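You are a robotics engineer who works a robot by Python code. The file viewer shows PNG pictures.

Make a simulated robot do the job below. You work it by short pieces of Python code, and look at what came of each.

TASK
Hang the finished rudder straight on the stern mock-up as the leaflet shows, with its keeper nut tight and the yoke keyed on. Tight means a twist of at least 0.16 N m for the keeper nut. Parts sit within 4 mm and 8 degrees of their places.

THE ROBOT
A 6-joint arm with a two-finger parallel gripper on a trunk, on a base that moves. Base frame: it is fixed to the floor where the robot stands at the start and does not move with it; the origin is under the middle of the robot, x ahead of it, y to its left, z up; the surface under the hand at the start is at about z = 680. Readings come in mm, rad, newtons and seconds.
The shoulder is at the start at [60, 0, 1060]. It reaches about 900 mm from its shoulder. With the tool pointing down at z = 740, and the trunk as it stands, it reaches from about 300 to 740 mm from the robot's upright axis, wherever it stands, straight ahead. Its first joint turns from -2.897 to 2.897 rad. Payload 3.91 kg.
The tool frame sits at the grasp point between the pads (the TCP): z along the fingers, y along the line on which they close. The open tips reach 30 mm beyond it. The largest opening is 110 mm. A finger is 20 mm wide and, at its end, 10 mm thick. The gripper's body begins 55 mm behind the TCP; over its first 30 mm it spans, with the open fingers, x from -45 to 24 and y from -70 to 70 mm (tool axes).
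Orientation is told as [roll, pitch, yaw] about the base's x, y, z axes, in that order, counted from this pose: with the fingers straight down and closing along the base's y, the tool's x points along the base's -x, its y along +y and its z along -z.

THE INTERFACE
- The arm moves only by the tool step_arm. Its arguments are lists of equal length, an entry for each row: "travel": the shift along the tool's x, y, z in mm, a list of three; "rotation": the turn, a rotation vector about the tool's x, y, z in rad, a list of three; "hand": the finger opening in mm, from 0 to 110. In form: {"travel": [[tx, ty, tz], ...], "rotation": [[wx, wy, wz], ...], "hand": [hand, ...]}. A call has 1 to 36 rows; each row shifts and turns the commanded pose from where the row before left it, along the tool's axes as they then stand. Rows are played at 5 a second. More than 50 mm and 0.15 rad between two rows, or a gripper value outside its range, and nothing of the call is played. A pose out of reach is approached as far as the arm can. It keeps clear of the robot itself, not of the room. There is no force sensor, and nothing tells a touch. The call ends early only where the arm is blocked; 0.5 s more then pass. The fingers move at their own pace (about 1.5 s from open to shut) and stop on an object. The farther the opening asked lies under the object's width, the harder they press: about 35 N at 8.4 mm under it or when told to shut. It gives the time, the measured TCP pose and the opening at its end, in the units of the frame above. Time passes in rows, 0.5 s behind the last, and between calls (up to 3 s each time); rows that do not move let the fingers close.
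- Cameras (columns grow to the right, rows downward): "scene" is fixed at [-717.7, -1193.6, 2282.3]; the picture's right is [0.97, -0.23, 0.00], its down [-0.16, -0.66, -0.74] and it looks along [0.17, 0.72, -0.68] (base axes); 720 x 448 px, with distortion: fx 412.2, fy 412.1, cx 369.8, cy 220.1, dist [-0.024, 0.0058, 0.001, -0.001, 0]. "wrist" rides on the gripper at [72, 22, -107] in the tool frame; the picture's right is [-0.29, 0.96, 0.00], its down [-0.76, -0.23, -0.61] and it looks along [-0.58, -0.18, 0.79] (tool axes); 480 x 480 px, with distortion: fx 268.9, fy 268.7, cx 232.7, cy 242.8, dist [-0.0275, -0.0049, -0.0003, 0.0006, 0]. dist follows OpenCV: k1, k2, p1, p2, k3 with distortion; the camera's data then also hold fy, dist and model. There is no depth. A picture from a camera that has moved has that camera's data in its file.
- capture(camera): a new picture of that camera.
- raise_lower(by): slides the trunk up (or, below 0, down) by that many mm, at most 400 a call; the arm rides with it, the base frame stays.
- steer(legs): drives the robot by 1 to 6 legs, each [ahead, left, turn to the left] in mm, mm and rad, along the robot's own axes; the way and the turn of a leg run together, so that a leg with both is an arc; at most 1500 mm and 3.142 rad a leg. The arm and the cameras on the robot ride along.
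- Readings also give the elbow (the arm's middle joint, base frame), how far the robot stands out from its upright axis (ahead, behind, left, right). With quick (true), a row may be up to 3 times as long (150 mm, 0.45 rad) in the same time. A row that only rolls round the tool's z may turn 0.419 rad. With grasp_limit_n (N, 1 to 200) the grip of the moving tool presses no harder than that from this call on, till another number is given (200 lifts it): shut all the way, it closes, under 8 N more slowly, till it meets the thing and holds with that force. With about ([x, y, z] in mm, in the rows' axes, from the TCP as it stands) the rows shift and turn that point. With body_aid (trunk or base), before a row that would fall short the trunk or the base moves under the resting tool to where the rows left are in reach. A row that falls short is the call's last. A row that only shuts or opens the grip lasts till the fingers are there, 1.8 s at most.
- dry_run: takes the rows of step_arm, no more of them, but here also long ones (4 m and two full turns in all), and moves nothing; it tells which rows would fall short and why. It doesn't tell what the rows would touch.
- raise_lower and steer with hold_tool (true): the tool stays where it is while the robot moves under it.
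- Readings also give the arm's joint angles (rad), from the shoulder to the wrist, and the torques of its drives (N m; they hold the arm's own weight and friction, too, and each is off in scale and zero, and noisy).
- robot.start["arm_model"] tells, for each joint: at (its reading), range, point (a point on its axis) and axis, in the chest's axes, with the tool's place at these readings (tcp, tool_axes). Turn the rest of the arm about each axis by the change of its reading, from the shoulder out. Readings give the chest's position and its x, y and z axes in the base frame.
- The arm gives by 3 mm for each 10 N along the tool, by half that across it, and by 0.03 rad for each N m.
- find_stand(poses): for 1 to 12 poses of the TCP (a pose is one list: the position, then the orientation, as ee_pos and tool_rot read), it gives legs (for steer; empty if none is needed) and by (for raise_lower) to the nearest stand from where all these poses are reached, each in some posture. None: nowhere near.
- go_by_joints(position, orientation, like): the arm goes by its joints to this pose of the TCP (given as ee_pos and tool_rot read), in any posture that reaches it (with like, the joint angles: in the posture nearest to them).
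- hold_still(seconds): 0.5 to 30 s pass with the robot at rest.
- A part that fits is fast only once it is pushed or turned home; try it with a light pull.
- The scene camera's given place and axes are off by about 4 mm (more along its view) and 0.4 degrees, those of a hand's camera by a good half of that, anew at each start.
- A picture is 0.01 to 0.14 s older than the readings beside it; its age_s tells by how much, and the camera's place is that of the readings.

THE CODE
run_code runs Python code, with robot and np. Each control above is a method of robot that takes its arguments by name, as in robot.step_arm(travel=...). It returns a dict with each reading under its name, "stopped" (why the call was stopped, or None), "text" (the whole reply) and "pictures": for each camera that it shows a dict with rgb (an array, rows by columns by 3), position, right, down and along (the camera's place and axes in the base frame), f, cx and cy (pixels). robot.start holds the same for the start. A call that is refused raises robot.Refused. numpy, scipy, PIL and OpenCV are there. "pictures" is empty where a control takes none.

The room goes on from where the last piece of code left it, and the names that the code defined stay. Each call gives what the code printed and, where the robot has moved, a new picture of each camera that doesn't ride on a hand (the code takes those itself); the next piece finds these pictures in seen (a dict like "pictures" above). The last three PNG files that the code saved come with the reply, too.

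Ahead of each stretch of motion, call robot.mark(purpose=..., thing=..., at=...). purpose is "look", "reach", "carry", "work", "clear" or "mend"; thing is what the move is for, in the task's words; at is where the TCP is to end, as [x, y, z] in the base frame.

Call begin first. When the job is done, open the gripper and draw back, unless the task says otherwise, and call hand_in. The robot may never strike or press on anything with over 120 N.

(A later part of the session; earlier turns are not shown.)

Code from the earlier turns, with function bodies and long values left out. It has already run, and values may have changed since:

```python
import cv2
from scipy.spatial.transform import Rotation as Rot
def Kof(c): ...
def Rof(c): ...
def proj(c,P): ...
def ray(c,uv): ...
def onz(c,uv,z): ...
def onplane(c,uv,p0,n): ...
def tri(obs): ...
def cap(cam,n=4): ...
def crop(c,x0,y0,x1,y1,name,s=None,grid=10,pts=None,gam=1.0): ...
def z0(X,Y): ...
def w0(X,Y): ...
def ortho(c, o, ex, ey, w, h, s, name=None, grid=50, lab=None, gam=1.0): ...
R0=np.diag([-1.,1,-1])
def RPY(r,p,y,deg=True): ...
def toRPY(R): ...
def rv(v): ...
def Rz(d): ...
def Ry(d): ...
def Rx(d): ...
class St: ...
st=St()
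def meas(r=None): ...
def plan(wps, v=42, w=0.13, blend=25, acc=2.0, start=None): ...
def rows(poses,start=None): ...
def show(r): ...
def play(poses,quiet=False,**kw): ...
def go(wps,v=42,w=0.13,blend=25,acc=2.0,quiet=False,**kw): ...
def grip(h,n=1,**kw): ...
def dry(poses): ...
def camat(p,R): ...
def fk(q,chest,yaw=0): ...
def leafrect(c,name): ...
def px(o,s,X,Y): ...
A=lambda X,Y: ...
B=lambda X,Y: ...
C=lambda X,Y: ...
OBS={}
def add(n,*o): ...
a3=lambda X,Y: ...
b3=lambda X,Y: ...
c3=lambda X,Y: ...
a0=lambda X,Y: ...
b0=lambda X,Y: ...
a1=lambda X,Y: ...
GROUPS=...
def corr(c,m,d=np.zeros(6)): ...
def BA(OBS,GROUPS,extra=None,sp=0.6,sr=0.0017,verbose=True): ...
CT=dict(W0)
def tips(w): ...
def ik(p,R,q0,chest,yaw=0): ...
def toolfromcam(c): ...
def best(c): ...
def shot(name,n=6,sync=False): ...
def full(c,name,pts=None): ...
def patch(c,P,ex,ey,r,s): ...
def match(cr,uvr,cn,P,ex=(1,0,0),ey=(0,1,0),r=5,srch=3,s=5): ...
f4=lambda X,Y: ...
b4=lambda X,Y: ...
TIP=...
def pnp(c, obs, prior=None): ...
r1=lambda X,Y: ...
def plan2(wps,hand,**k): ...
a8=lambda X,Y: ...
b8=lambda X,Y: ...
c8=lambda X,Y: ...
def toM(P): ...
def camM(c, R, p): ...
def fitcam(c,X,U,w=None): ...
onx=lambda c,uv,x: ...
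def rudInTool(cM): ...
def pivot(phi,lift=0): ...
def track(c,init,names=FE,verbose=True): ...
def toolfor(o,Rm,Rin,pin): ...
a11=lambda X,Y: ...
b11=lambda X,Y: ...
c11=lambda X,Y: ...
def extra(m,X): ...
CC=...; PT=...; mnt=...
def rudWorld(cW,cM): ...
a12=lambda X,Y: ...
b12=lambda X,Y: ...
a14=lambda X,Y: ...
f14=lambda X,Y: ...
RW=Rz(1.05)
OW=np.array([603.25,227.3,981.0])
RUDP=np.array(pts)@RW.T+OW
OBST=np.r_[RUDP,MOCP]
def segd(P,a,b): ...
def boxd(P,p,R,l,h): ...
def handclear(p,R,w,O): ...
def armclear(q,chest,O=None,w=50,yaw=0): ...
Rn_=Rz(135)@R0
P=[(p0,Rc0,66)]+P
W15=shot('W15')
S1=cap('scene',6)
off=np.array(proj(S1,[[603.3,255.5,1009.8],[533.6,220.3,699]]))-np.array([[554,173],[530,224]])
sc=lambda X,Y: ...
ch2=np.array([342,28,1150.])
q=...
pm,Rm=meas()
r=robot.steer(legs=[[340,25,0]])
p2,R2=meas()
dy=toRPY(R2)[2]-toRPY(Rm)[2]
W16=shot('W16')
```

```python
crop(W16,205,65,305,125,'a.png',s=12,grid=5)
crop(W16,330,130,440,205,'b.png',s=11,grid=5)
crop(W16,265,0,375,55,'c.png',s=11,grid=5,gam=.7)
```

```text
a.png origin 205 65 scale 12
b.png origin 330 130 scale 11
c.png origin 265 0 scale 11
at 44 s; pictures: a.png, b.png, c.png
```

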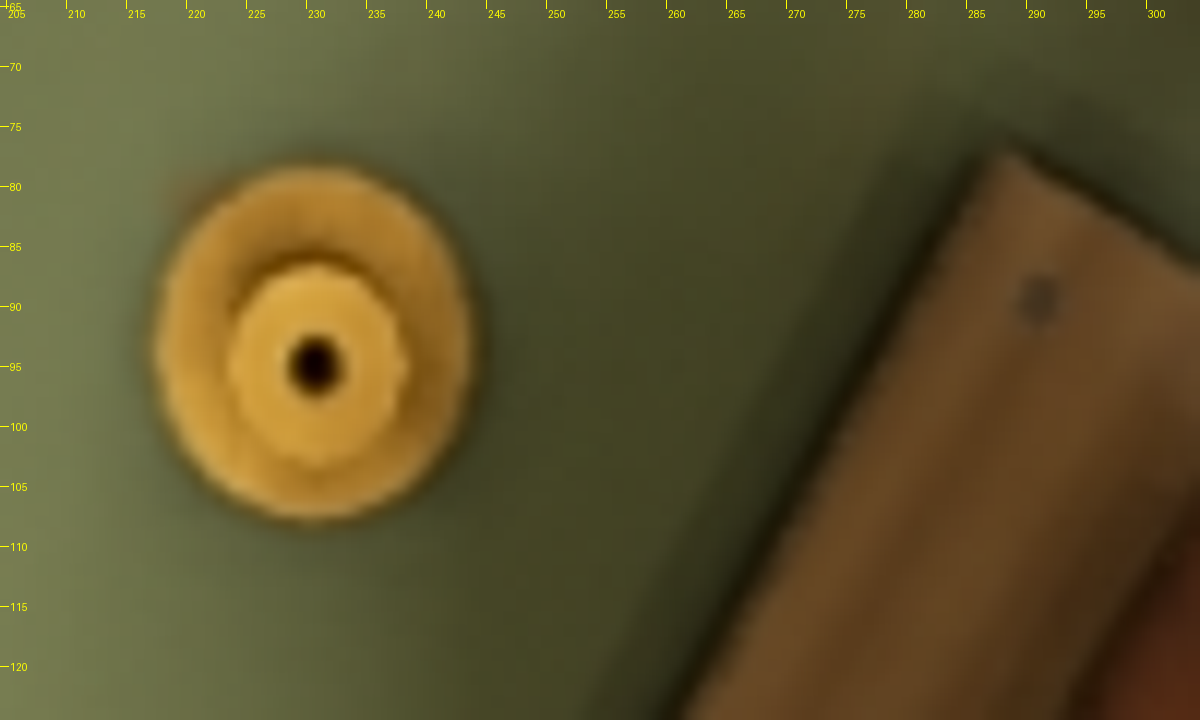

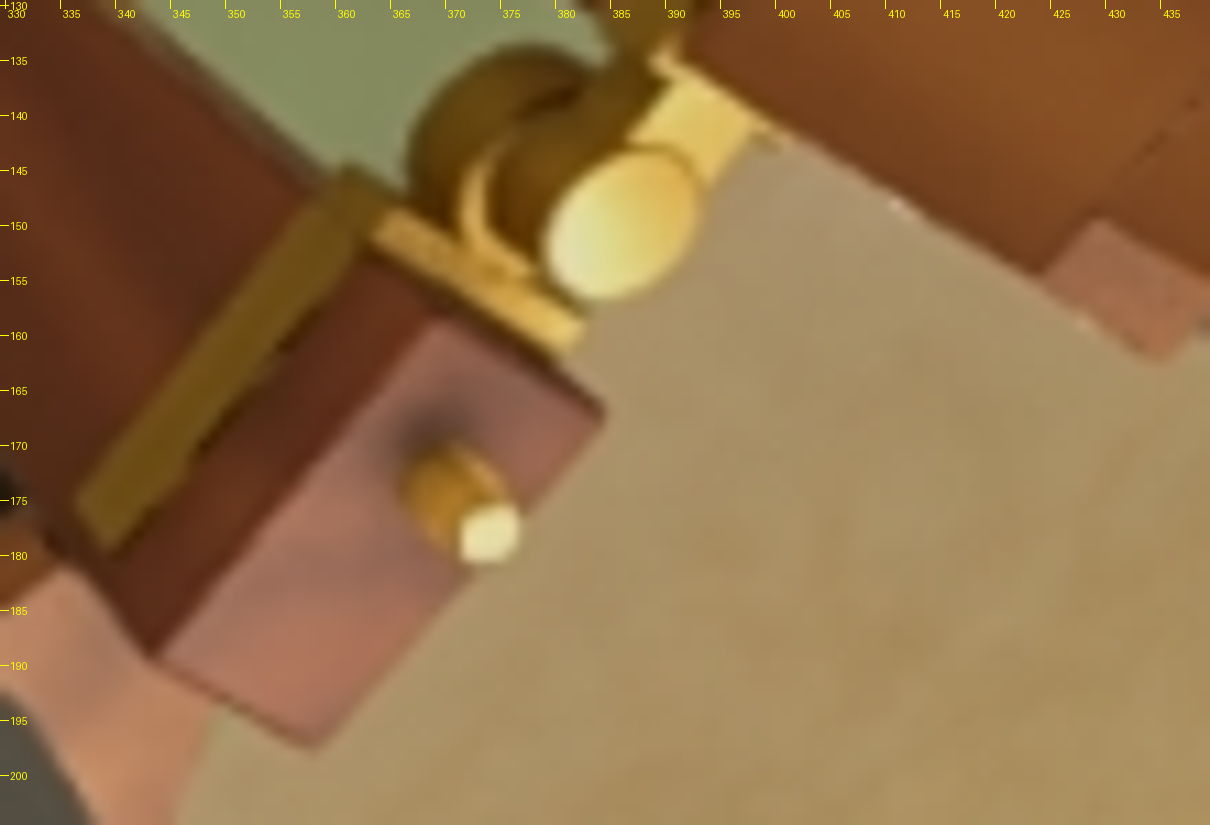

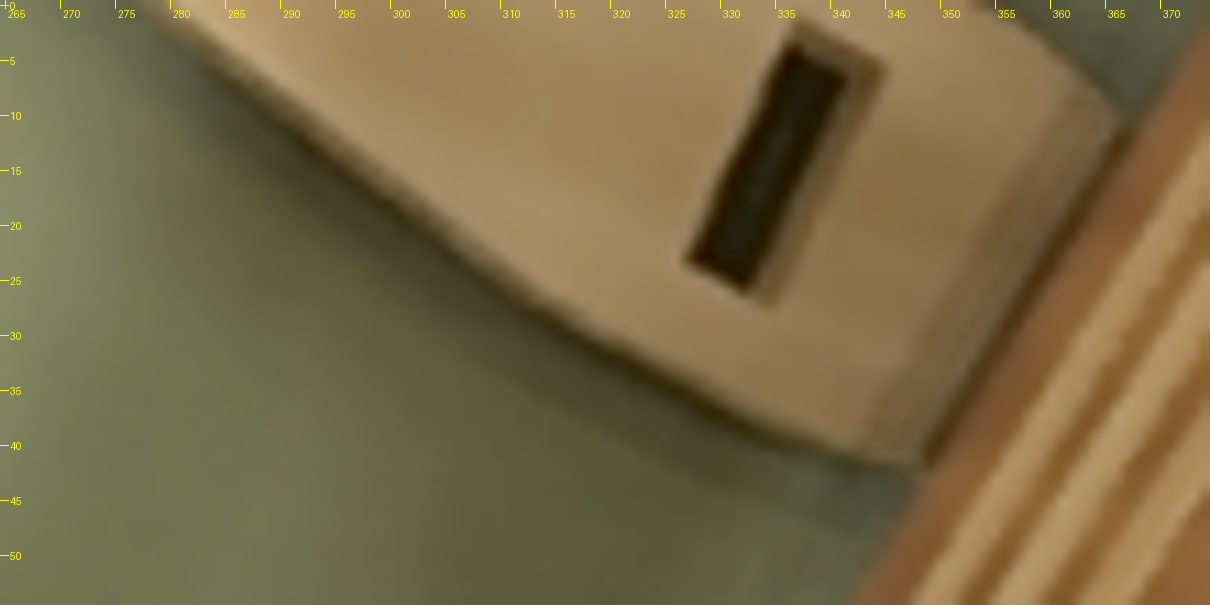

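```python
a16=lambda X,Y:('W16',px((205,65),12,X,Y));b16=lambda X,Y:('W16',px((330,130),11,X,Y));c16=lambda X,Y:('W16',px((265,0),11,X,Y))
add('nut',a16(316,366));add('screwF',a16(1040,298));add('plateF',a16(1000,145));add('stud',b16(490,533));add('ptAF',b16(440,311));add('ptAN',b16(609,411));add('ptFF',b16(154,658));add('ptFN',b16(311,754));add('tabcorner',('W16',px((0,0),3,448,404)))
mnt,CC,PT=BA(OBS,GROUPS,extra,sp=0.7,sr=0.0015,verbose=['upG','stud','nut','ptAN','ptAF','plateNb','tabcorner'])
c=CC['W16'];N=PT['nut']
print([np.linalg.norm(onz(c,a16(*a)[1],N[2])-N).round(1) for a in [(226,365),(408,368),(316,262),(316,466)]],[(onz(c,a16(*a)[1],685)-N).round(1) for a in [(153,345),(474,345),(314,163),(314,521)]])
print('yoke slot',[onz(c,c16(*a)[1],696).round(1) for a in [(797,18),(890,68),(775,312),(682,261)]])
Rn_=Rz(134.7)@R0
pa=np.array([N[0]+1.5,N[1],N[2]+30+50])
go([(pa,Rn_,66)],v=44)
W17=shot('W17');full(W17,'a.png',proj(corr(W17,mnt),[PT[k] for k in ['nut','tabcorner']]))
```

```text
mount [-0.32 -1.07 -2.14] [-0.26  0.08  0.17] sd [0.62 0.66 0.72] [0.07 0.08 0.07] cost 41.81936224779385 150
W0 [-0.09 -0.15  0.38] [ 0.   -0.01 -0.02]
W1 [ 0.45 -0.03  0.01] [ 0.   -0.05 -0.04]
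W2 [ 0.36 -0.22  0.66] [-0.03 -0.07  0.01]
W3 [0.01 0.24 0.17] [0.02 0.01 0.04]
W4 [-0.18 -0.08 -0.15] [-0.05 -0.02 -0.05]
W11 [-0.53  0.27 -0.78] [0.04 0.01 0.03]
W16 [-0.01 -0.03 -0.38] [ 0.02  0.08 -0.  ]
plateNb [534.86 222.46 680.22] sd [0.78 0.9  1.29] res [0.2 0.2]
nut [756.98 300.57 700.39] sd [1.03 1.03 1.85] res [0.4 0.3 0.2]
upG [603.4  227.64 981.08] sd [0.66 0.62 1.05] res [0.4 0.2]
ptAN [591.26 242.   996.62] sd [0.66 0.6  1.  ] res [0.6 0.2 0.4]
ptAF [615.69 242.36 996.91] sd [0.69 0.59 0.99] res [0.4 0.1 0.4]
stud [ 603.03  255.5  1010.34] sd [0.68 0.61 1.  ] res [0.4 0.2 0.4]
tabcorner [877.15 454.4  680.1 ] sd [1.33 1.34 1.67] res [0.1 0.1 0.1]
[np.float64(14.3), np.float64(15.2), np.float64(14.6), np.float64(15.2)] [array([ 23.7,  12.1, -15.4]), array([-23.1, -12.7, -15.4]), array([ 12.5, -23.6, -15.4]), array([-12.4,  23.5, -15.4])]
yoke slot [array([667.4,  91.3, 696. ]), array([651.,  89., 696.]), array([646.5, 121.6, 696. ]), array([663.7, 123.6, 696. ])]
t 47.2 stopped None pos [754.8 302.9 780.6] err [-3.68  2.33  0.21] rot err(deg) [0.08 0.24 0.23] grip 65.8
  q [-0.677, 1.22, 0.0, 1.482, 0.009, 0.443, -1.693] tq [-0.06, -19.82, 0.57, -1.66, -0.12, -0.01, 0.01] chest [344.4, 26.3, 1150.7]
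W17 cam-tool [754.57 301.84 780.7 ] -cmd [-3.91  1.27  0.3 ] [-0.02  0.35  0.26] | read-cmd [-3.68  2.33  0.21] [0.08 0.24 0.23]
a.png origin 0 0 scale 3
at 47 s; pictures: scene, a.png
```

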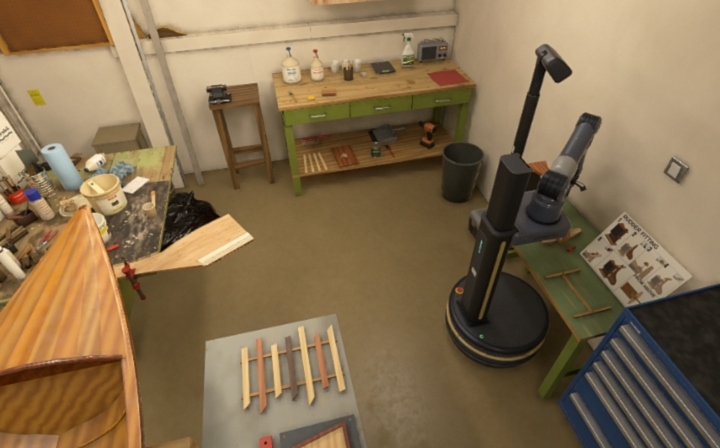

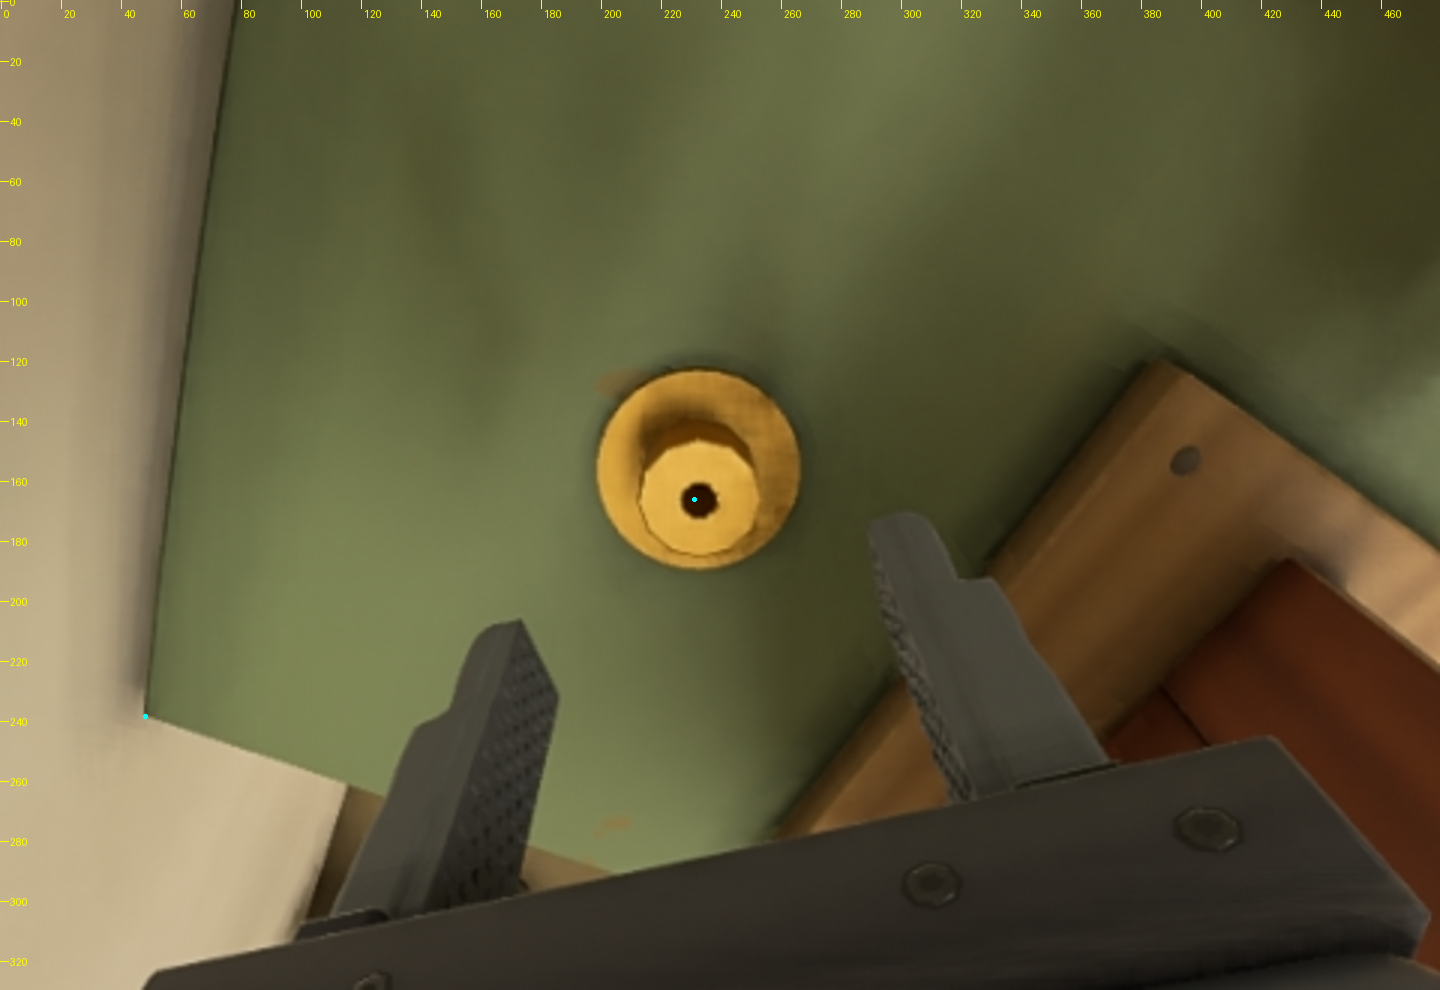

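```python
def darkcentroid(c,uv,r=9,thr=None):
    x,y=int(round(uv[0])),int(round(uv[1]));a=c['rgb'][y-r:y+r+1,x-r:x+r+1,0].astype(float)
    hi_=np.percentile(a,80);lo_=np.percentile(a,8);wt=np.clip((hi_-a)/(hi_-lo_)*2-.5,0,1)
    Y,X=np.mgrid[-r:r+1,-r:r+1];wt*=(X**2+Y**2<=r*r)
    return np.array([x+(wt*X).sum()/wt.sum(),y+(wt*Y).sum()/wt.sum()])
uv=darkcentroid(W17,(232.7,166.3),10);print(uv)
add('nut',('W17',uv));add('screwF',('W17',px((0,0),3,1185,460)));add('tabcorner',('W17',px((0,0),3,144,716)))
mnt,CC,PT=BA(OBS,GROUPS,extra,sp=0.7,sr=0.0015,verbose=['upG','stud','nut','tabcorner'])
N=PT['nut'];c=CC['W17']
ortho(c,N+[30,30,0],[0,-1,0],[-1,0,0],60,60,16,'a.png',grid=10)
ctm=corr(CT,mnt)
for uv_,sx,sy,w in TIP[:4]: print(onplane(ctm,uv_,[0,sy*w/2,0],[0,1,0]))
```

```text
[232.65 166.42]
mount [-0.38 -1.04 -2.06] [-0.26  0.09  0.18] sd [0.59 0.65 0.69] [0.07 0.07 0.07] cost 43.18451355998461 156
W0 [-0.09 -0.16  0.45] [ 0.01 -0.02 -0.03]
W1 [ 0.42 -0.    0.  ] [ 0.01 -0.05 -0.03]
W2 [ 0.29 -0.22  0.77] [-0.03 -0.07 -0.  ]
W3 [0.05 0.27 0.18] [0.02 0.   0.04]
W4 [-0.13 -0.04 -0.13] [-0.05 -0.02 -0.04]
W11 [-0.54  0.24 -0.73] [0.03 0.01 0.01]
W16 [-0.09 -0.22 -0.39] [ 0.    0.1  -0.01]
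W17 [ 0.07  0.13 -0.23] [-0.    0.    0.04]
nut [756.2  299.71 701.94] sd [0.7  0.72 1.46] res [0.5 0.3 0.3 0.1]
upG [603.37 227.45 981.33] sd [0.57 0.54 1.01] res [0.4 0.2]
stud [ 603.    255.28 1010.56] sd [0.59 0.52 0.97] res [0.4 0.2 0.5]
tabcorner [877.21 454.05 680.45] sd [1.   1.2  1.38] res [0.1 0.2 0.3 0.2]
[ 10.46 -54.95  26.8 ]
[ -8.6  -54.95  26.69]
[ 9.61 54.95 27.92]
[-10.23  54.95  27.39]
at 47 s; pictures: a.png
```

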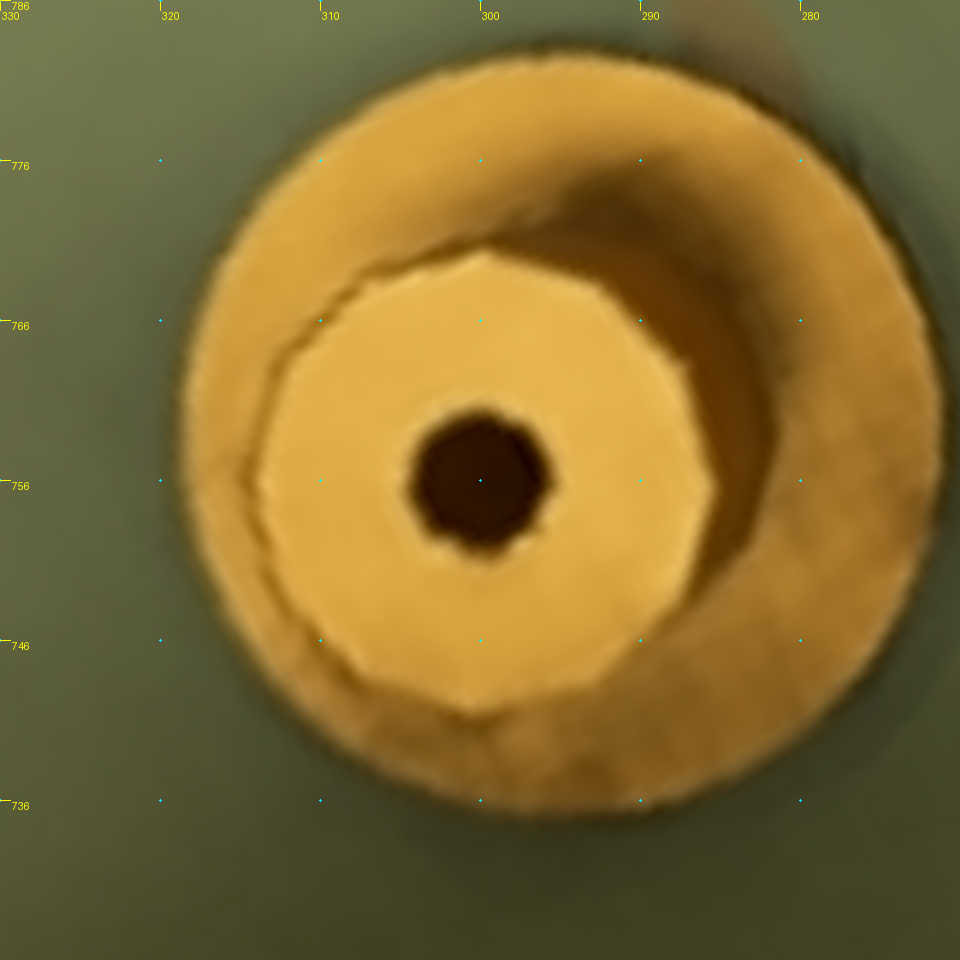

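```python
def tooltrue(cW):
    R=Rof(cW).T@Rof(ctm);return cW['position']-R@ctm['position'],R
pt,Rt=tooltrue(CC['W17']);err=pt-st.p;Rerr=Rt@st.R.T;print(pt,err,np.degrees(Rot.from_matrix(Rerr).as_rotvec()))
Rcmd=Rerr.T@Rz(133.5)@R0
tg=np.array([N[0],N[1],718.2])-err
play(plan2([(tg+[0,0,25],Rcmd),(tg,Rcmd,None,12)],48,v=22,blend=8))
W18=shot('W18',3)
uv=darkcentroid(W18,proj(corr(W18,mnt),N)[0],14);nt=onplane(ctm,uv,[0,0,st.r['ee_pos'][2]-N[2]],[0,0,1]);print('nut top in tool',nt)
crop(W18,160,140,320,300,'a.png',s=7)
```

```text
[754.59 301.95 780.46] [-3.89  1.38  0.07] [-0.02  0.35  0.3 ]
t 48.6 stopped None pos [757.9 301.5 719.6] err [-2.18  3.17  1.47] rot err(deg) [0.13 0.11 0.47] grip 47.7
  q [-0.67, 1.379, 0.0, 1.389, 0.003, 0.368, -1.674] tq [0.16, -20.29, 0.55, -1.15, -0.11, 0.04, 0.05] chest [344.5, 26.3, 1150.7]
W18 cam-tool [758.29 299.67 720.42] -cmd [-1.8   1.34  2.29] [0.27 0.31 0.39] | read-cmd [-2.18  3.17  1.47] [0.13 0.11 0.47]
nut top in tool [-0.52  0.69 17.66]
a.png origin 160 140 scale 7
at 49 s; pictures: scene, a.png
```

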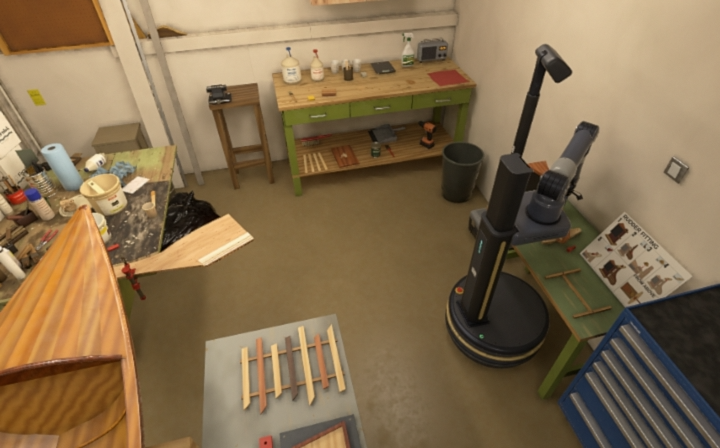

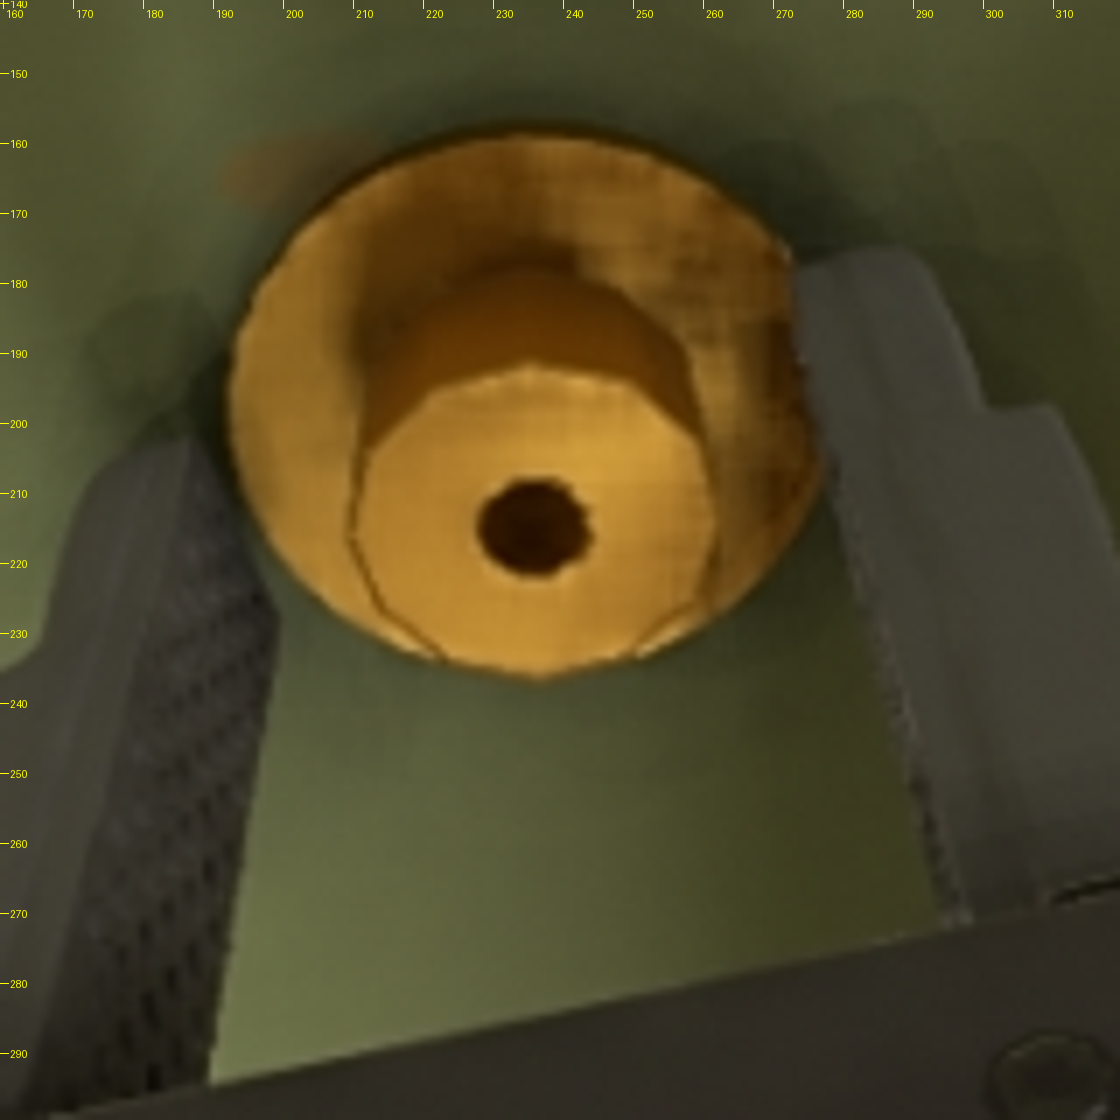

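```python
p0=st.p+[0,0,-1.6]
play([(p0,st.R,48),(p0,st.R,0)])
W19=shot('W19',3)
STUD=PT['stud'].copy()
Rs=Rerr.T@Rz(135)@R0
ps=np.array([STUD[0]+2.5,STUD[1]-1,1068])
P=plan2([(p0+[0,0,60],st.R,None,30),(np.array([748,298,1010.]),Rs),(np.array([690,285,1078.]),Rs),(ps,Rs,None,25)],0,v=44,blend=25)
q=np.array(st.r['joint angles']);chs=np.array(st.r['chest position'])
for p,R,h in P:
    q,e=ik(p,R,q,chs);d=armclear(q,chs,w=30);k=min(d,key=d.get);print(p.round(0),k,round(d[k]),'nut',round(np.linalg.norm(OBST-(p+[0,0,-35]),axis=1).min()))
if 26<st.r['grip_width']<30:
    robot.mark(purpose='carry',thing='keeper nut',at=[STUD[0],STUD[1],1046])
    play(P)
    W20=shot('W20');full(W20,'a.png',proj(corr(W20,mnt),[PT[k] for k in ['stud','ptAN','ptAF','ptFN','ptFF']]))
    crop(W20,160,110,320,270,'b.png',s=7)
```

```text
t 49.5 stopped None pos [757.3 299.1 718.8] err [-2.78  0.77  2.27] rot err(deg) [0.05 0.19 0.47] grip 28.6
  q [-0.67, 1.381, 0.0, 1.388, 0.003, 0.368, -1.672] tq [-0.04, -19.95, 0.5, -1.31, -0.22, -0.02, 0.12] chest [344.4, 26.3, 1150.7]
W19 cam-tool [757.14 298.84 719.52] -cmd [-2.94  0.5   2.99] [0.22 0.23 0.47] | read-cmd [-2.78  0.77  2.27] [0.05 0.19 0.47]
[760. 298. 725.] wall 49 nut 146
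[760. 298. 748.] wall 49 nut 146
[760. 298. 780.] wall 49 nut 145
[758. 298. 822.] wall 51 nut 139
[756. 298. 864.] wall 54 nut 127
[753. 298. 907.] body 54 nut 125
[751. 298. 950.] body 55 nut 123
[749. 298. 993.] wall 61 nut 121
[ 730.  294. 1031.] body 75 nut 107
[ 703.  288. 1063.] body 53 nut 93
[ 674.  279. 1076.] body 35 nut 74
[ 651.  271. 1073.] body 20 nut 55
[ 628.  263. 1071.] body 16 nut 37
[ 611.  256. 1069.] fing 15 nut 25
[ 606.  254. 1068.] fing 14 nut 23
t 53.8 stopped None pos [ 604.   255.5 1068.8] err [-1.5   1.22  0.8 ] rot err(deg) [0.18 0.15 0.52] grip 28.5
  q [-0.866, 0.253, 0.0, 2.002, -0.002, 0.881, -1.497] tq [0.21, -9.01, 0.44, -4.98, -0.1, 0.0, 0.03] chest [345.2, 25.2, 1150.7]
W20 cam-tool [ 604.88  254.69 1070.07] -cmd [-0.63  0.41  2.07] [0.23 0.17 0.52] | read-cmd [-1.5   1.22  0.8 ] [0.18 0.15 0.52]
a.png origin 0 0 scale 3
b.png origin 160 110 scale 7
at 54 s; pictures: scene, a.png, b.png
```

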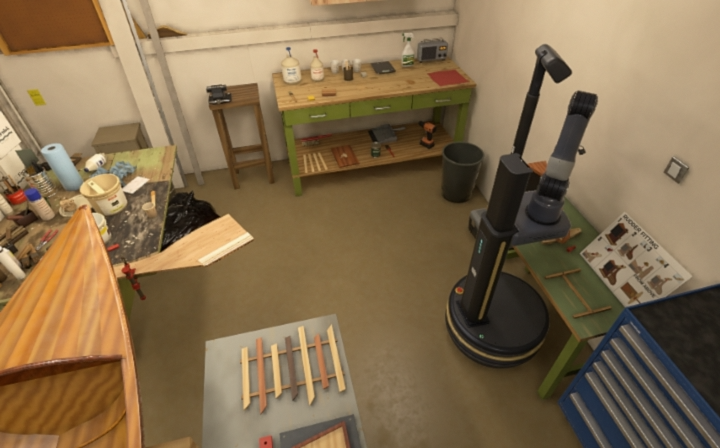

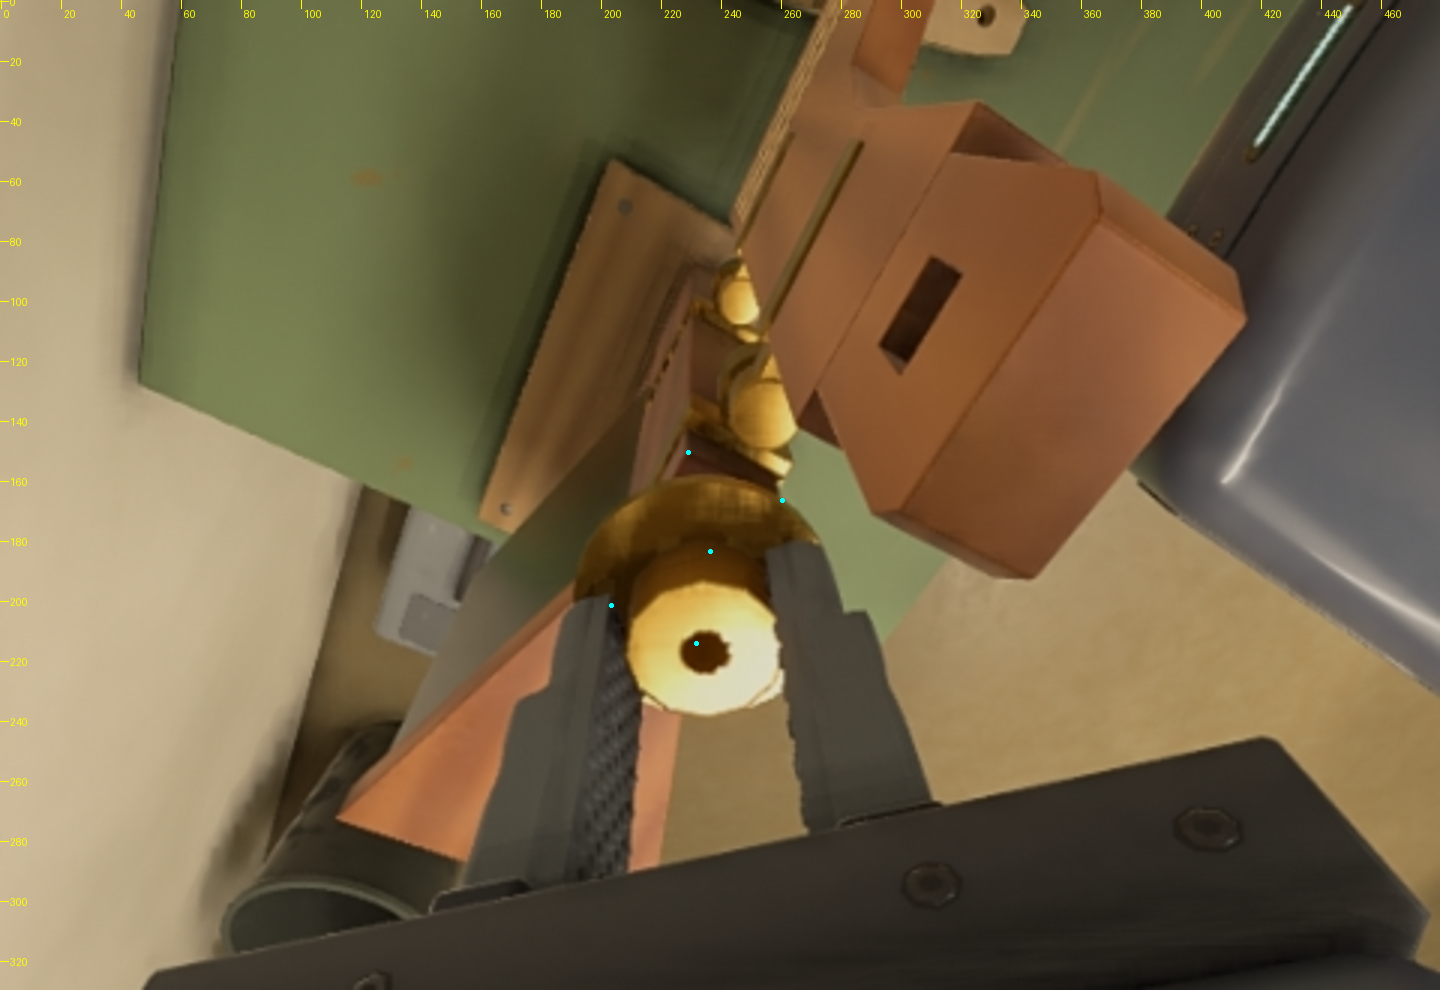

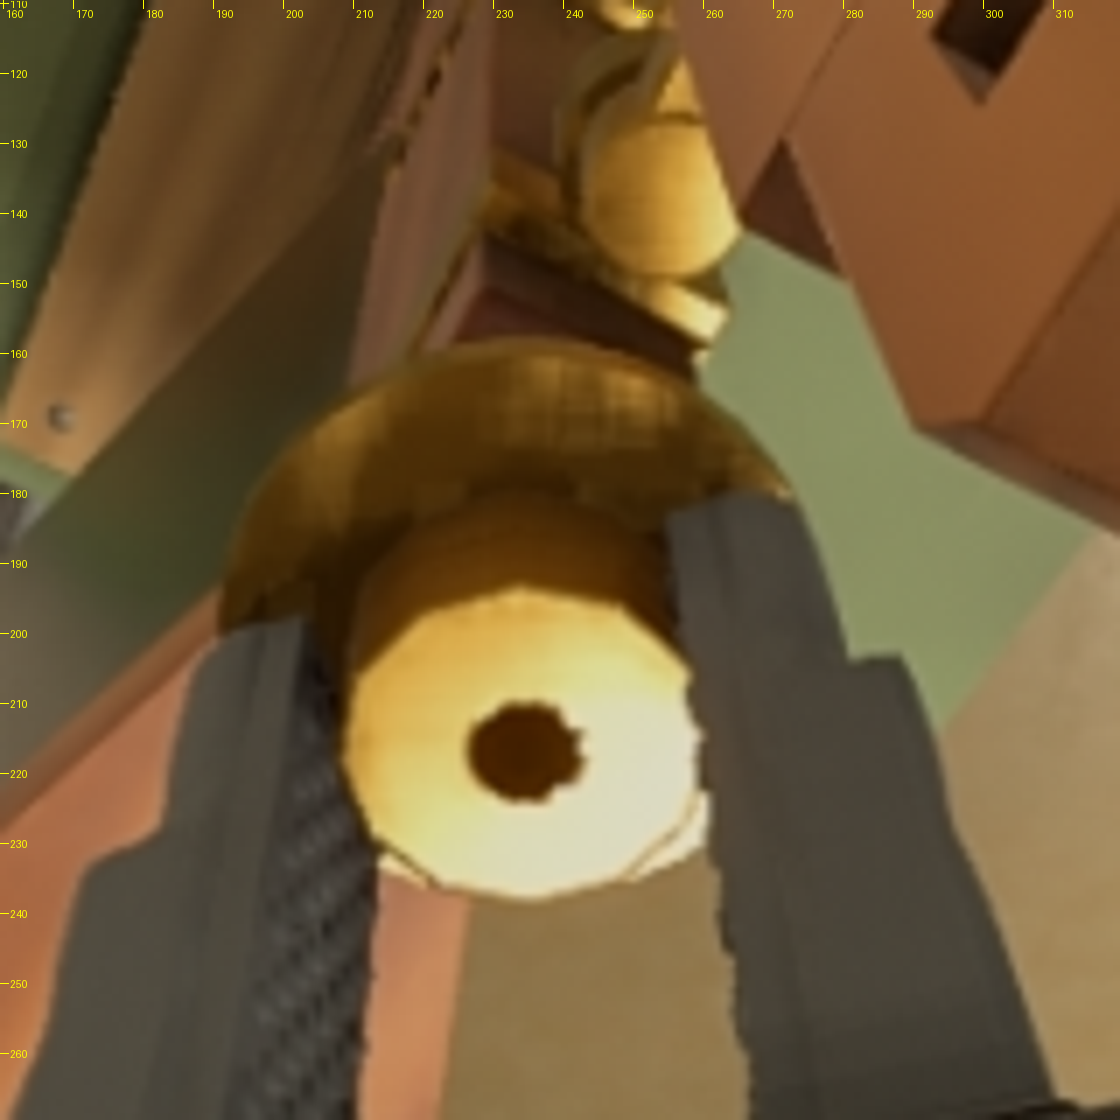

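```python
b20=lambda X,Y:px((160,110),7,X,Y);f20=lambda X,Y:px((0,0),3,X,Y)
uv19=darkcentroid(W19,(235,217),14);uv20=darkcentroid(W20,(234.5,216.7),14);print(uv19,uv20)
z19=(W19['meas'][0][2]+toolfromcam(W19)[0][2])/2-N[2]
NT=onplane(ctm,uv20,[0,0,z19],[0,0,1]);print('nut top in tool',NT,'y=0 ->',onplane(ctm,uv20,[0,0,0],[0,1,0]))
obs=[(PT['ptAF'],b20(481,281)),(PT['screwF'],darkcentroid(W20,f20(625,206),5)),(PT['plateF'],f20(612,158)),(PT['tabcorner'],f20(137,383))]
cW,d=pnp(W20,obs);print(d[:3],np.degrees(d[3:]),[np.round(proj(cW,X)[0]-u,2) for X,u in obs])
pt,Rt=tooltrue(cW);print('tool',pt,np.degrees(toRPY(Rt)),'nut bottom',pt+Rt@(NT+[0,0,21.5]),'stud',STUD)
print('pintle head',onz(cW,b20(660,196),995.8))
TT={}
for k,a in [('tAF',(1103,219)),('tAN',(1247,321)),('tFF',(899,511)),('tFN',(1033,578))]:
    TT[k]=onz(cW,f20(*a),1109.3);print(k,TT[k])
for k,a in [('shAF',(979,101)),('h1',(931,255)),('h2',(963,274)),('h3',(902,375)),('h4',(878,345))]: print(k,onplane(cW,f20(*a),OW+RW@[7.7,0,0],RW[:,0]))
```

```text
[234.37 216.97] [234.4  216.96]
nut top in tool [-1.27 -0.29 17.22] y=0 -> [-0.27  0.   15.56]
[-0.65  0.84 -0.42] [-0.15 -0.06  0.13] [array([0.22, 0.3 ]), array([-0.15, -0.66]), array([-0.85,  0.36]), array([ 0.7 , -0.25])]
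tool [ 604.19  255.17 1069.43] [ -0.25   0.1  135.35] nut bottom [ 603.66  256.34 1030.71] stud [ 603.    255.28 1010.56]
pintle head [604.67 227.42 995.8 ]
tAF [ 613.28  178.94 1109.3 ]
tAN [ 598.52  178.42 1109.3 ]
tFF [ 612.87  204.   1109.3 ]
tFN [ 597.99  203.27 1109.3 ]
shAF [ 612.01  169.4  1051.08]
h1 [ 611.7   186.3  1069.27]
h2 [ 611.7   186.29 1083.62]
h3 [ 611.5   197.23 1084.48]
h4 [ 611.5   197.3  1069.83]
at 54 s; pictures: none, as the robot has not moved
```

```python
nb=NT+[0,0,21.5]
Rdes=Rz(138)@R0;pdes=STUD-Rdes@nb
Rerr=Rt@st.R.T;err=pt-st.p
Rc=Rerr.T@Rdes;pc=pdes-err;print(pc,pc-st.p)
play([(pc+[0,0,dz],Rc,0) for dz in (18,13,8,4,1.5,0,-1.5,-2.5)])
W21=shot('W21',4)
print(darkcentroid(W21,uv20,14))
full(W21,'a.png',proj(corr(W21,mnt),[PT[k] for k in ['stud','ptAN','ptAF','ptFN','ptFF']]+list(TT.values())))
crop(W21,160,110,320,270,'b.png',s=7)
```

```text
[ 605.06  253.34 1047.85] [ -0.44  -0.95 -20.15]
t 55.7 stopped None pos [ 603.   252.5 1048.2] err [-2.06 -0.84  2.85] rot err(deg) [0.36 0.16 0.15] grip 28.5
  q [-0.862, 0.305, 0.0, 2.028, 0.005, 0.805, -1.546] tq [0.56, -9.82, 0.47, -3.83, -0.18, 0.23, 0.03] chest [345.1, 25.3, 1150.7]
W21 cam-tool [ 603.39  253.91 1048.21] -cmd [-1.67  0.57  2.86] [0.3  0.19 0.05] | read-cmd [-2.06 -0.84  2.85] [0.36 0.16 0.15]
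[234.4  216.96]
a.png origin 0 0 scale 3
b.png origin 160 110 scale 7
at 56 s; pictures: scene, a.png, b.png
```

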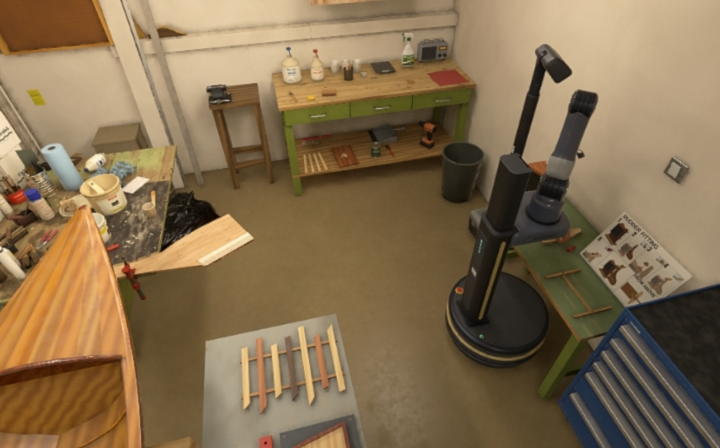

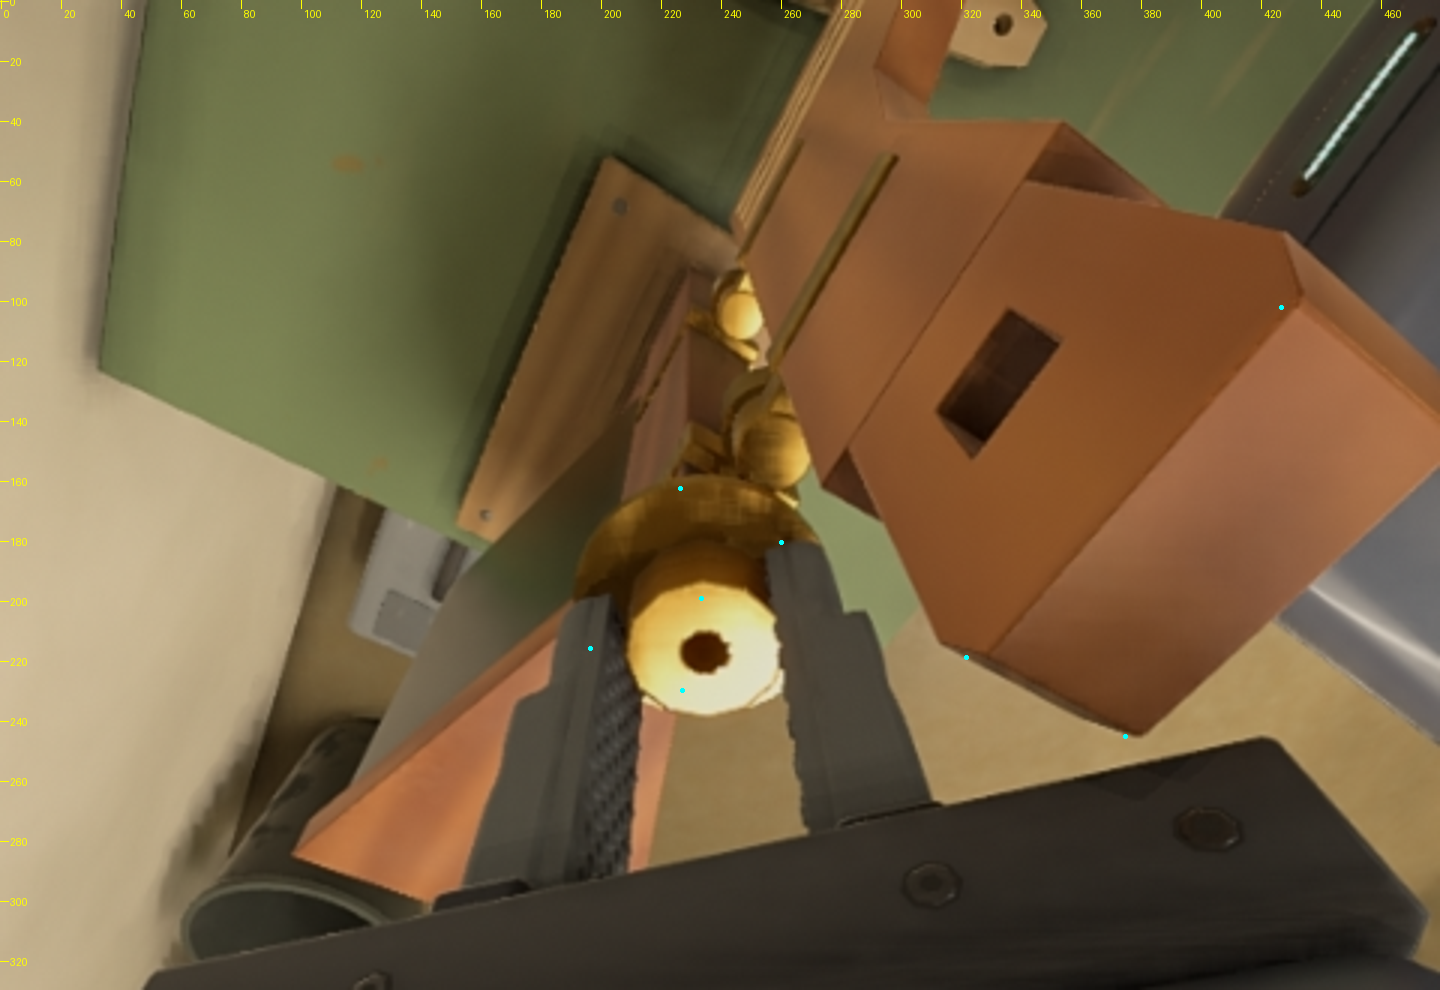

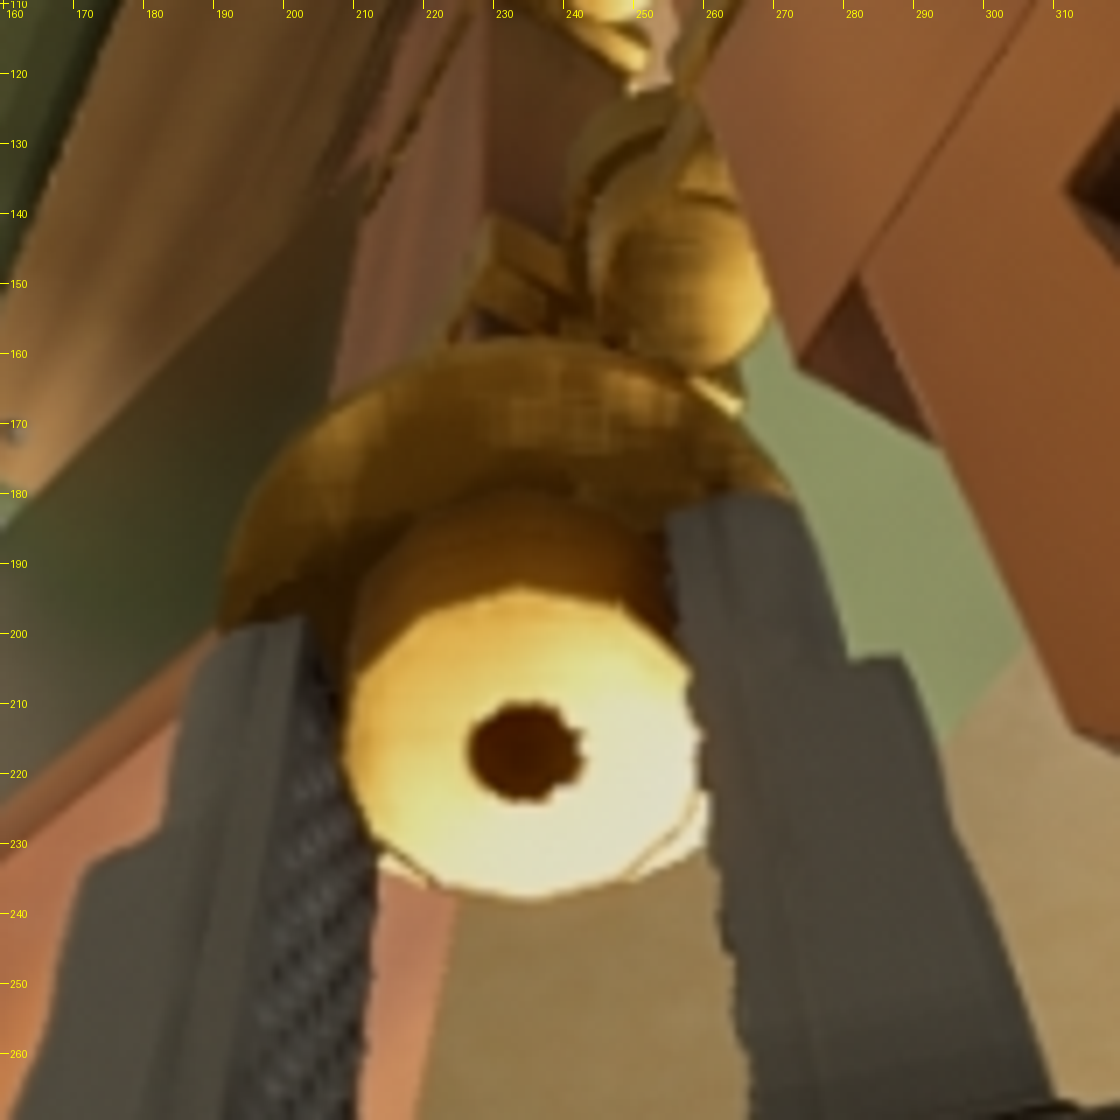

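```python
cW20=cW
f=lambda X,Y:px((0,0),3,X,Y)
RF={'h1':(931,255),'h2':(963,274),'h3':(902,375),'h4':(878,345),'shAF':(979,101)}
RP={k:onplane(cW20,f(*a),OW+RW@[9,0,0],RW[:,0]) for k,a in RF.items()}
RP['ph']=onz(cW20,b20(660,196),995.8)
U21={'h1':f(1010,307),'h2':f(1063,342),'h3':f(973,460),'h4':f(935,411),'shAF':f(1063,121),'ph':b20(688,285)}
obs=[(RP[k],U21[k]) for k in U21]+[(PT['screwF'],darkcentroid(W21,f(620,206),5)),(PT['plateF'],f(607,154)),(PT['tabcorner'],f(98,369))]
cW21,d=pnp(W21,obs);print(d[:3],np.degrees(d[3:]),[np.round(proj(cW21,X)[0]-u,2) for X,u in obs])
pt,Rt=tooltrue(cW21);print('tool',pt,np.degrees(toRPY(Rt)),'nut bottom-stud',pt+Rt@nb-STUD)
for k,a,b in [('tAF',(1103,219),(1302,302)),('tFF',(899,511),(988,653)),('tFN',(1033,578),(1140,737)),('h1',RF['h1'],(1010,307)),('h3',RF['h3'],(973,460))]: print(k,tri([(cW20,f(*a)),(cW21,f(*b))]))
```

```text
[ 0.95  1.03 -0.37] [-0.13 -0.02  0.16] [array([-0.74,  0.19]), array([-0.23, -0.14]), array([0.91, 0.14]), array([0.17, 0.1 ]), array([ 0.29, -0.08]), array([-1.18, -0.34]), array([ 0.07, -0.73]), array([-0.46,  0.52]), array([ 0.93, -0.02])]
tool [ 604.19  254.59 1047.68] [ -0.02  -0.12 137.56] nut bottom-stud [ 0.4   0.44 -1.6 ]
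tAF (array([ 612.49,  178.69, 1107.38]), [array([-0.,  0.]), array([ 0., -0.])])
tFF (array([ 612.44,  204.12, 1108.36]), [array([ 0.3, -0.3]), array([-0.5,  0.3])])
tFN (array([ 597.36,  203.62, 1108.28]), [array([-0.3,  0.3]), array([ 0.5, -0.3])])
h1 (array([ 613.39,  186.33, 1075.36]), [array([ 0.1, -0.2]), array([-0.1,  0.2])])
h3 (array([ 612.37,  197.02, 1087.15]), [array([-0.1,  0.2]), array([ 0.2, -0.2])])
at 56 s; pictures: none, as the robot has not moved
```

```python
robot.mark(purpose='work',thing='keeper nut',at=[STUD[0],STUD[1],1035])
p0=st.p.copy()
play([(p0+[0,0,dz],st.R,0) for dz in (-2,-3.5)])
W22=shot('W22',3)
def imatch(c1,uv,c2,r=8,srch=25,guess=None):
    T=cv2.getRectSubPix(c1['rgb'].astype(np.float32),(2*r+1,2*r+1),tuple(map(float,uv)));g=np.array(uv if guess is None else guess,float)
    I=cv2.getRectSubPix(c2['rgb'].astype(np.float32),(2*(r+srch)+1,)*2,tuple(map(float,g)))
    M=cv2.matchTemplate(I,T,cv2.TM_CCOEFF_NORMED);_,mx,_,(i,j)=cv2.minMaxLoc(M)
    sub=lambda a,b,c:0.5*(a-c)/(a-2*b+c)
    di=sub(*M[j,i-1:i+2]) if 0<i<M.shape[1]-1 else 0;dj=sub(*M[j-1:j+2,i]) if 0<j<M.shape[0]-1 else 0
    return g+[i+di-srch,j+dj-srch],mx
REF=[(f(988,653),1108.3),(f(1140,737),1108.3),(f(1302,302),1108.3),(f(1010,307),1074),(f(935,411),1074),(f(1063,121),1057),(f(822,487),1057),(f(620,206),699.5),(f(98,369),680),(f(485,515),699.5)]
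def relpose(c):
    X=[];U=[]
    for uv,z in REF:
        Pw=onz(cW21,uv,z);u,mx=imatch(W21,uv,c,r=6,srch=12,guess=proj(corr(c,mnt,d21),Pw)[0])
        if mx>.8: X.append(Pw);U.append(u)
    cc,res=fitcam(corr(c,mnt,d21),np.array(X),np.array(U));p,R=tooltrue(cc)
    print('n',len(X),'rms %.2f'%np.sqrt((res**2).mean()),'tool',p,np.degrees(toRPY(R)),'nut bottom-stud',p+R@nb-STUD);return cc
d21=d.copy();relpose(W22);print(darkcentroid(W22,uv20,14))
```

```text
t 56.4 stopped None pos [ 602.1  253.7 1043. ] err [-2.96  0.36  1.15] rot err(deg) [0.45 0.08 0.15] grip 28.5
  q [-0.86, 0.311, 0.0, 2.033, 0.005, 0.792, -1.548] tq [0.08, -9.65, 0.47, -3.43, -0.52, 0.39, 0.09] chest [345.1, 25.4, 1150.7]
W22 cam-tool [ 602.74  253.32 1043.99] -cmd [-2.32 -0.01  2.14] [ 0.33  0.11 -0.04] | read-cmd [-2.96  0.36  1.15] [0.45 0.08 0.15]
n 10 rms 2.06 tool [ 603.99  253.93 1044.68] [ -0.07  -0.21 137.6 ] nut bottom-stud [ 0.17 -0.15 -4.59]
[234.4  216.97]
at 56 s; pictures: scene
```

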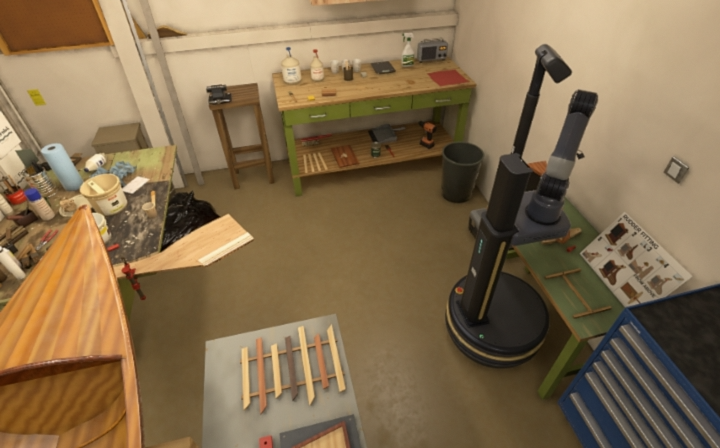

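```python
p0=st.p.copy()
play([(p0+[0,0,dz],st.R,0) for dz in (-2,-4)])
W23=shot('W23',3)
def relpose(c,ref=None,dprev=None):
    X=[];U=[];ref=ref or W21
    cc=corr(c,mnt,d21)
    for uv,z in REF:
        Pw=onz(cW21,uv,z);g_=proj(cc,Pw)[0]
        if g_.max()>470: continue
        u,mx=imatch(W21,uv,c,r=6,srch=12,guess=g_)
        if mx>.8: X.append(Pw);U.append(u)
    X=np.array(X);U=np.array(U)
    cc,res=fitcam(cc,X,U);ok=np.linalg.norm(res,axis=1)<1.5
    if ok.sum()>=5: cc,res=fitcam(cc,X[ok],U[ok])
    p,R=tooltrue(cc)
    print('n',ok.sum(),'rms %.2f'%np.sqrt((res**2).mean()),'tool',p,np.degrees(toRPY(R)),'nut bottom-stud',p+R@nb-STUD);return cc
relpose(W22);relpose(W23);print(darkcentroid(W23,uv20,14))
full(W23,'a.png')
```

```text
t 57.1 stopped None pos [ 603.8  254.1 1040.3] err [-1.26  0.76  2.45] rot err(deg) [0.28 0.07 0.16] grip 27.5
  q [-0.862, 0.323, 0.0, 2.035, 0.003, 0.782, -1.545] tq [-0.39, -9.65, 0.66, -3.14, -0.23, 0.26, 0.11] chest [345.2, 25.3, 1150.7]
W23 cam-tool [ 604.61  253.94 1040.66] -cmd [-0.45  0.6   2.81] [0.28 0.16 0.08] | read-cmd [-1.26  0.76  2.45] [0.28 0.07 0.16]
n 9 rms 0.14 tool [ 604.11  253.97 1044.85] [ -0.03  -0.24 137.54] nut bottom-stud [ 0.26 -0.12 -4.43]
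n 7 rms 0.08 tool [ 604.04  254.18 1040.68] [ -0.08  -0.13 137.47] nut bottom-stud [ 0.27  0.07 -8.6 ]
[234.56 217.58]
a.png origin 0 0 scale 3
at 57 s; pictures: scene, a.png
```

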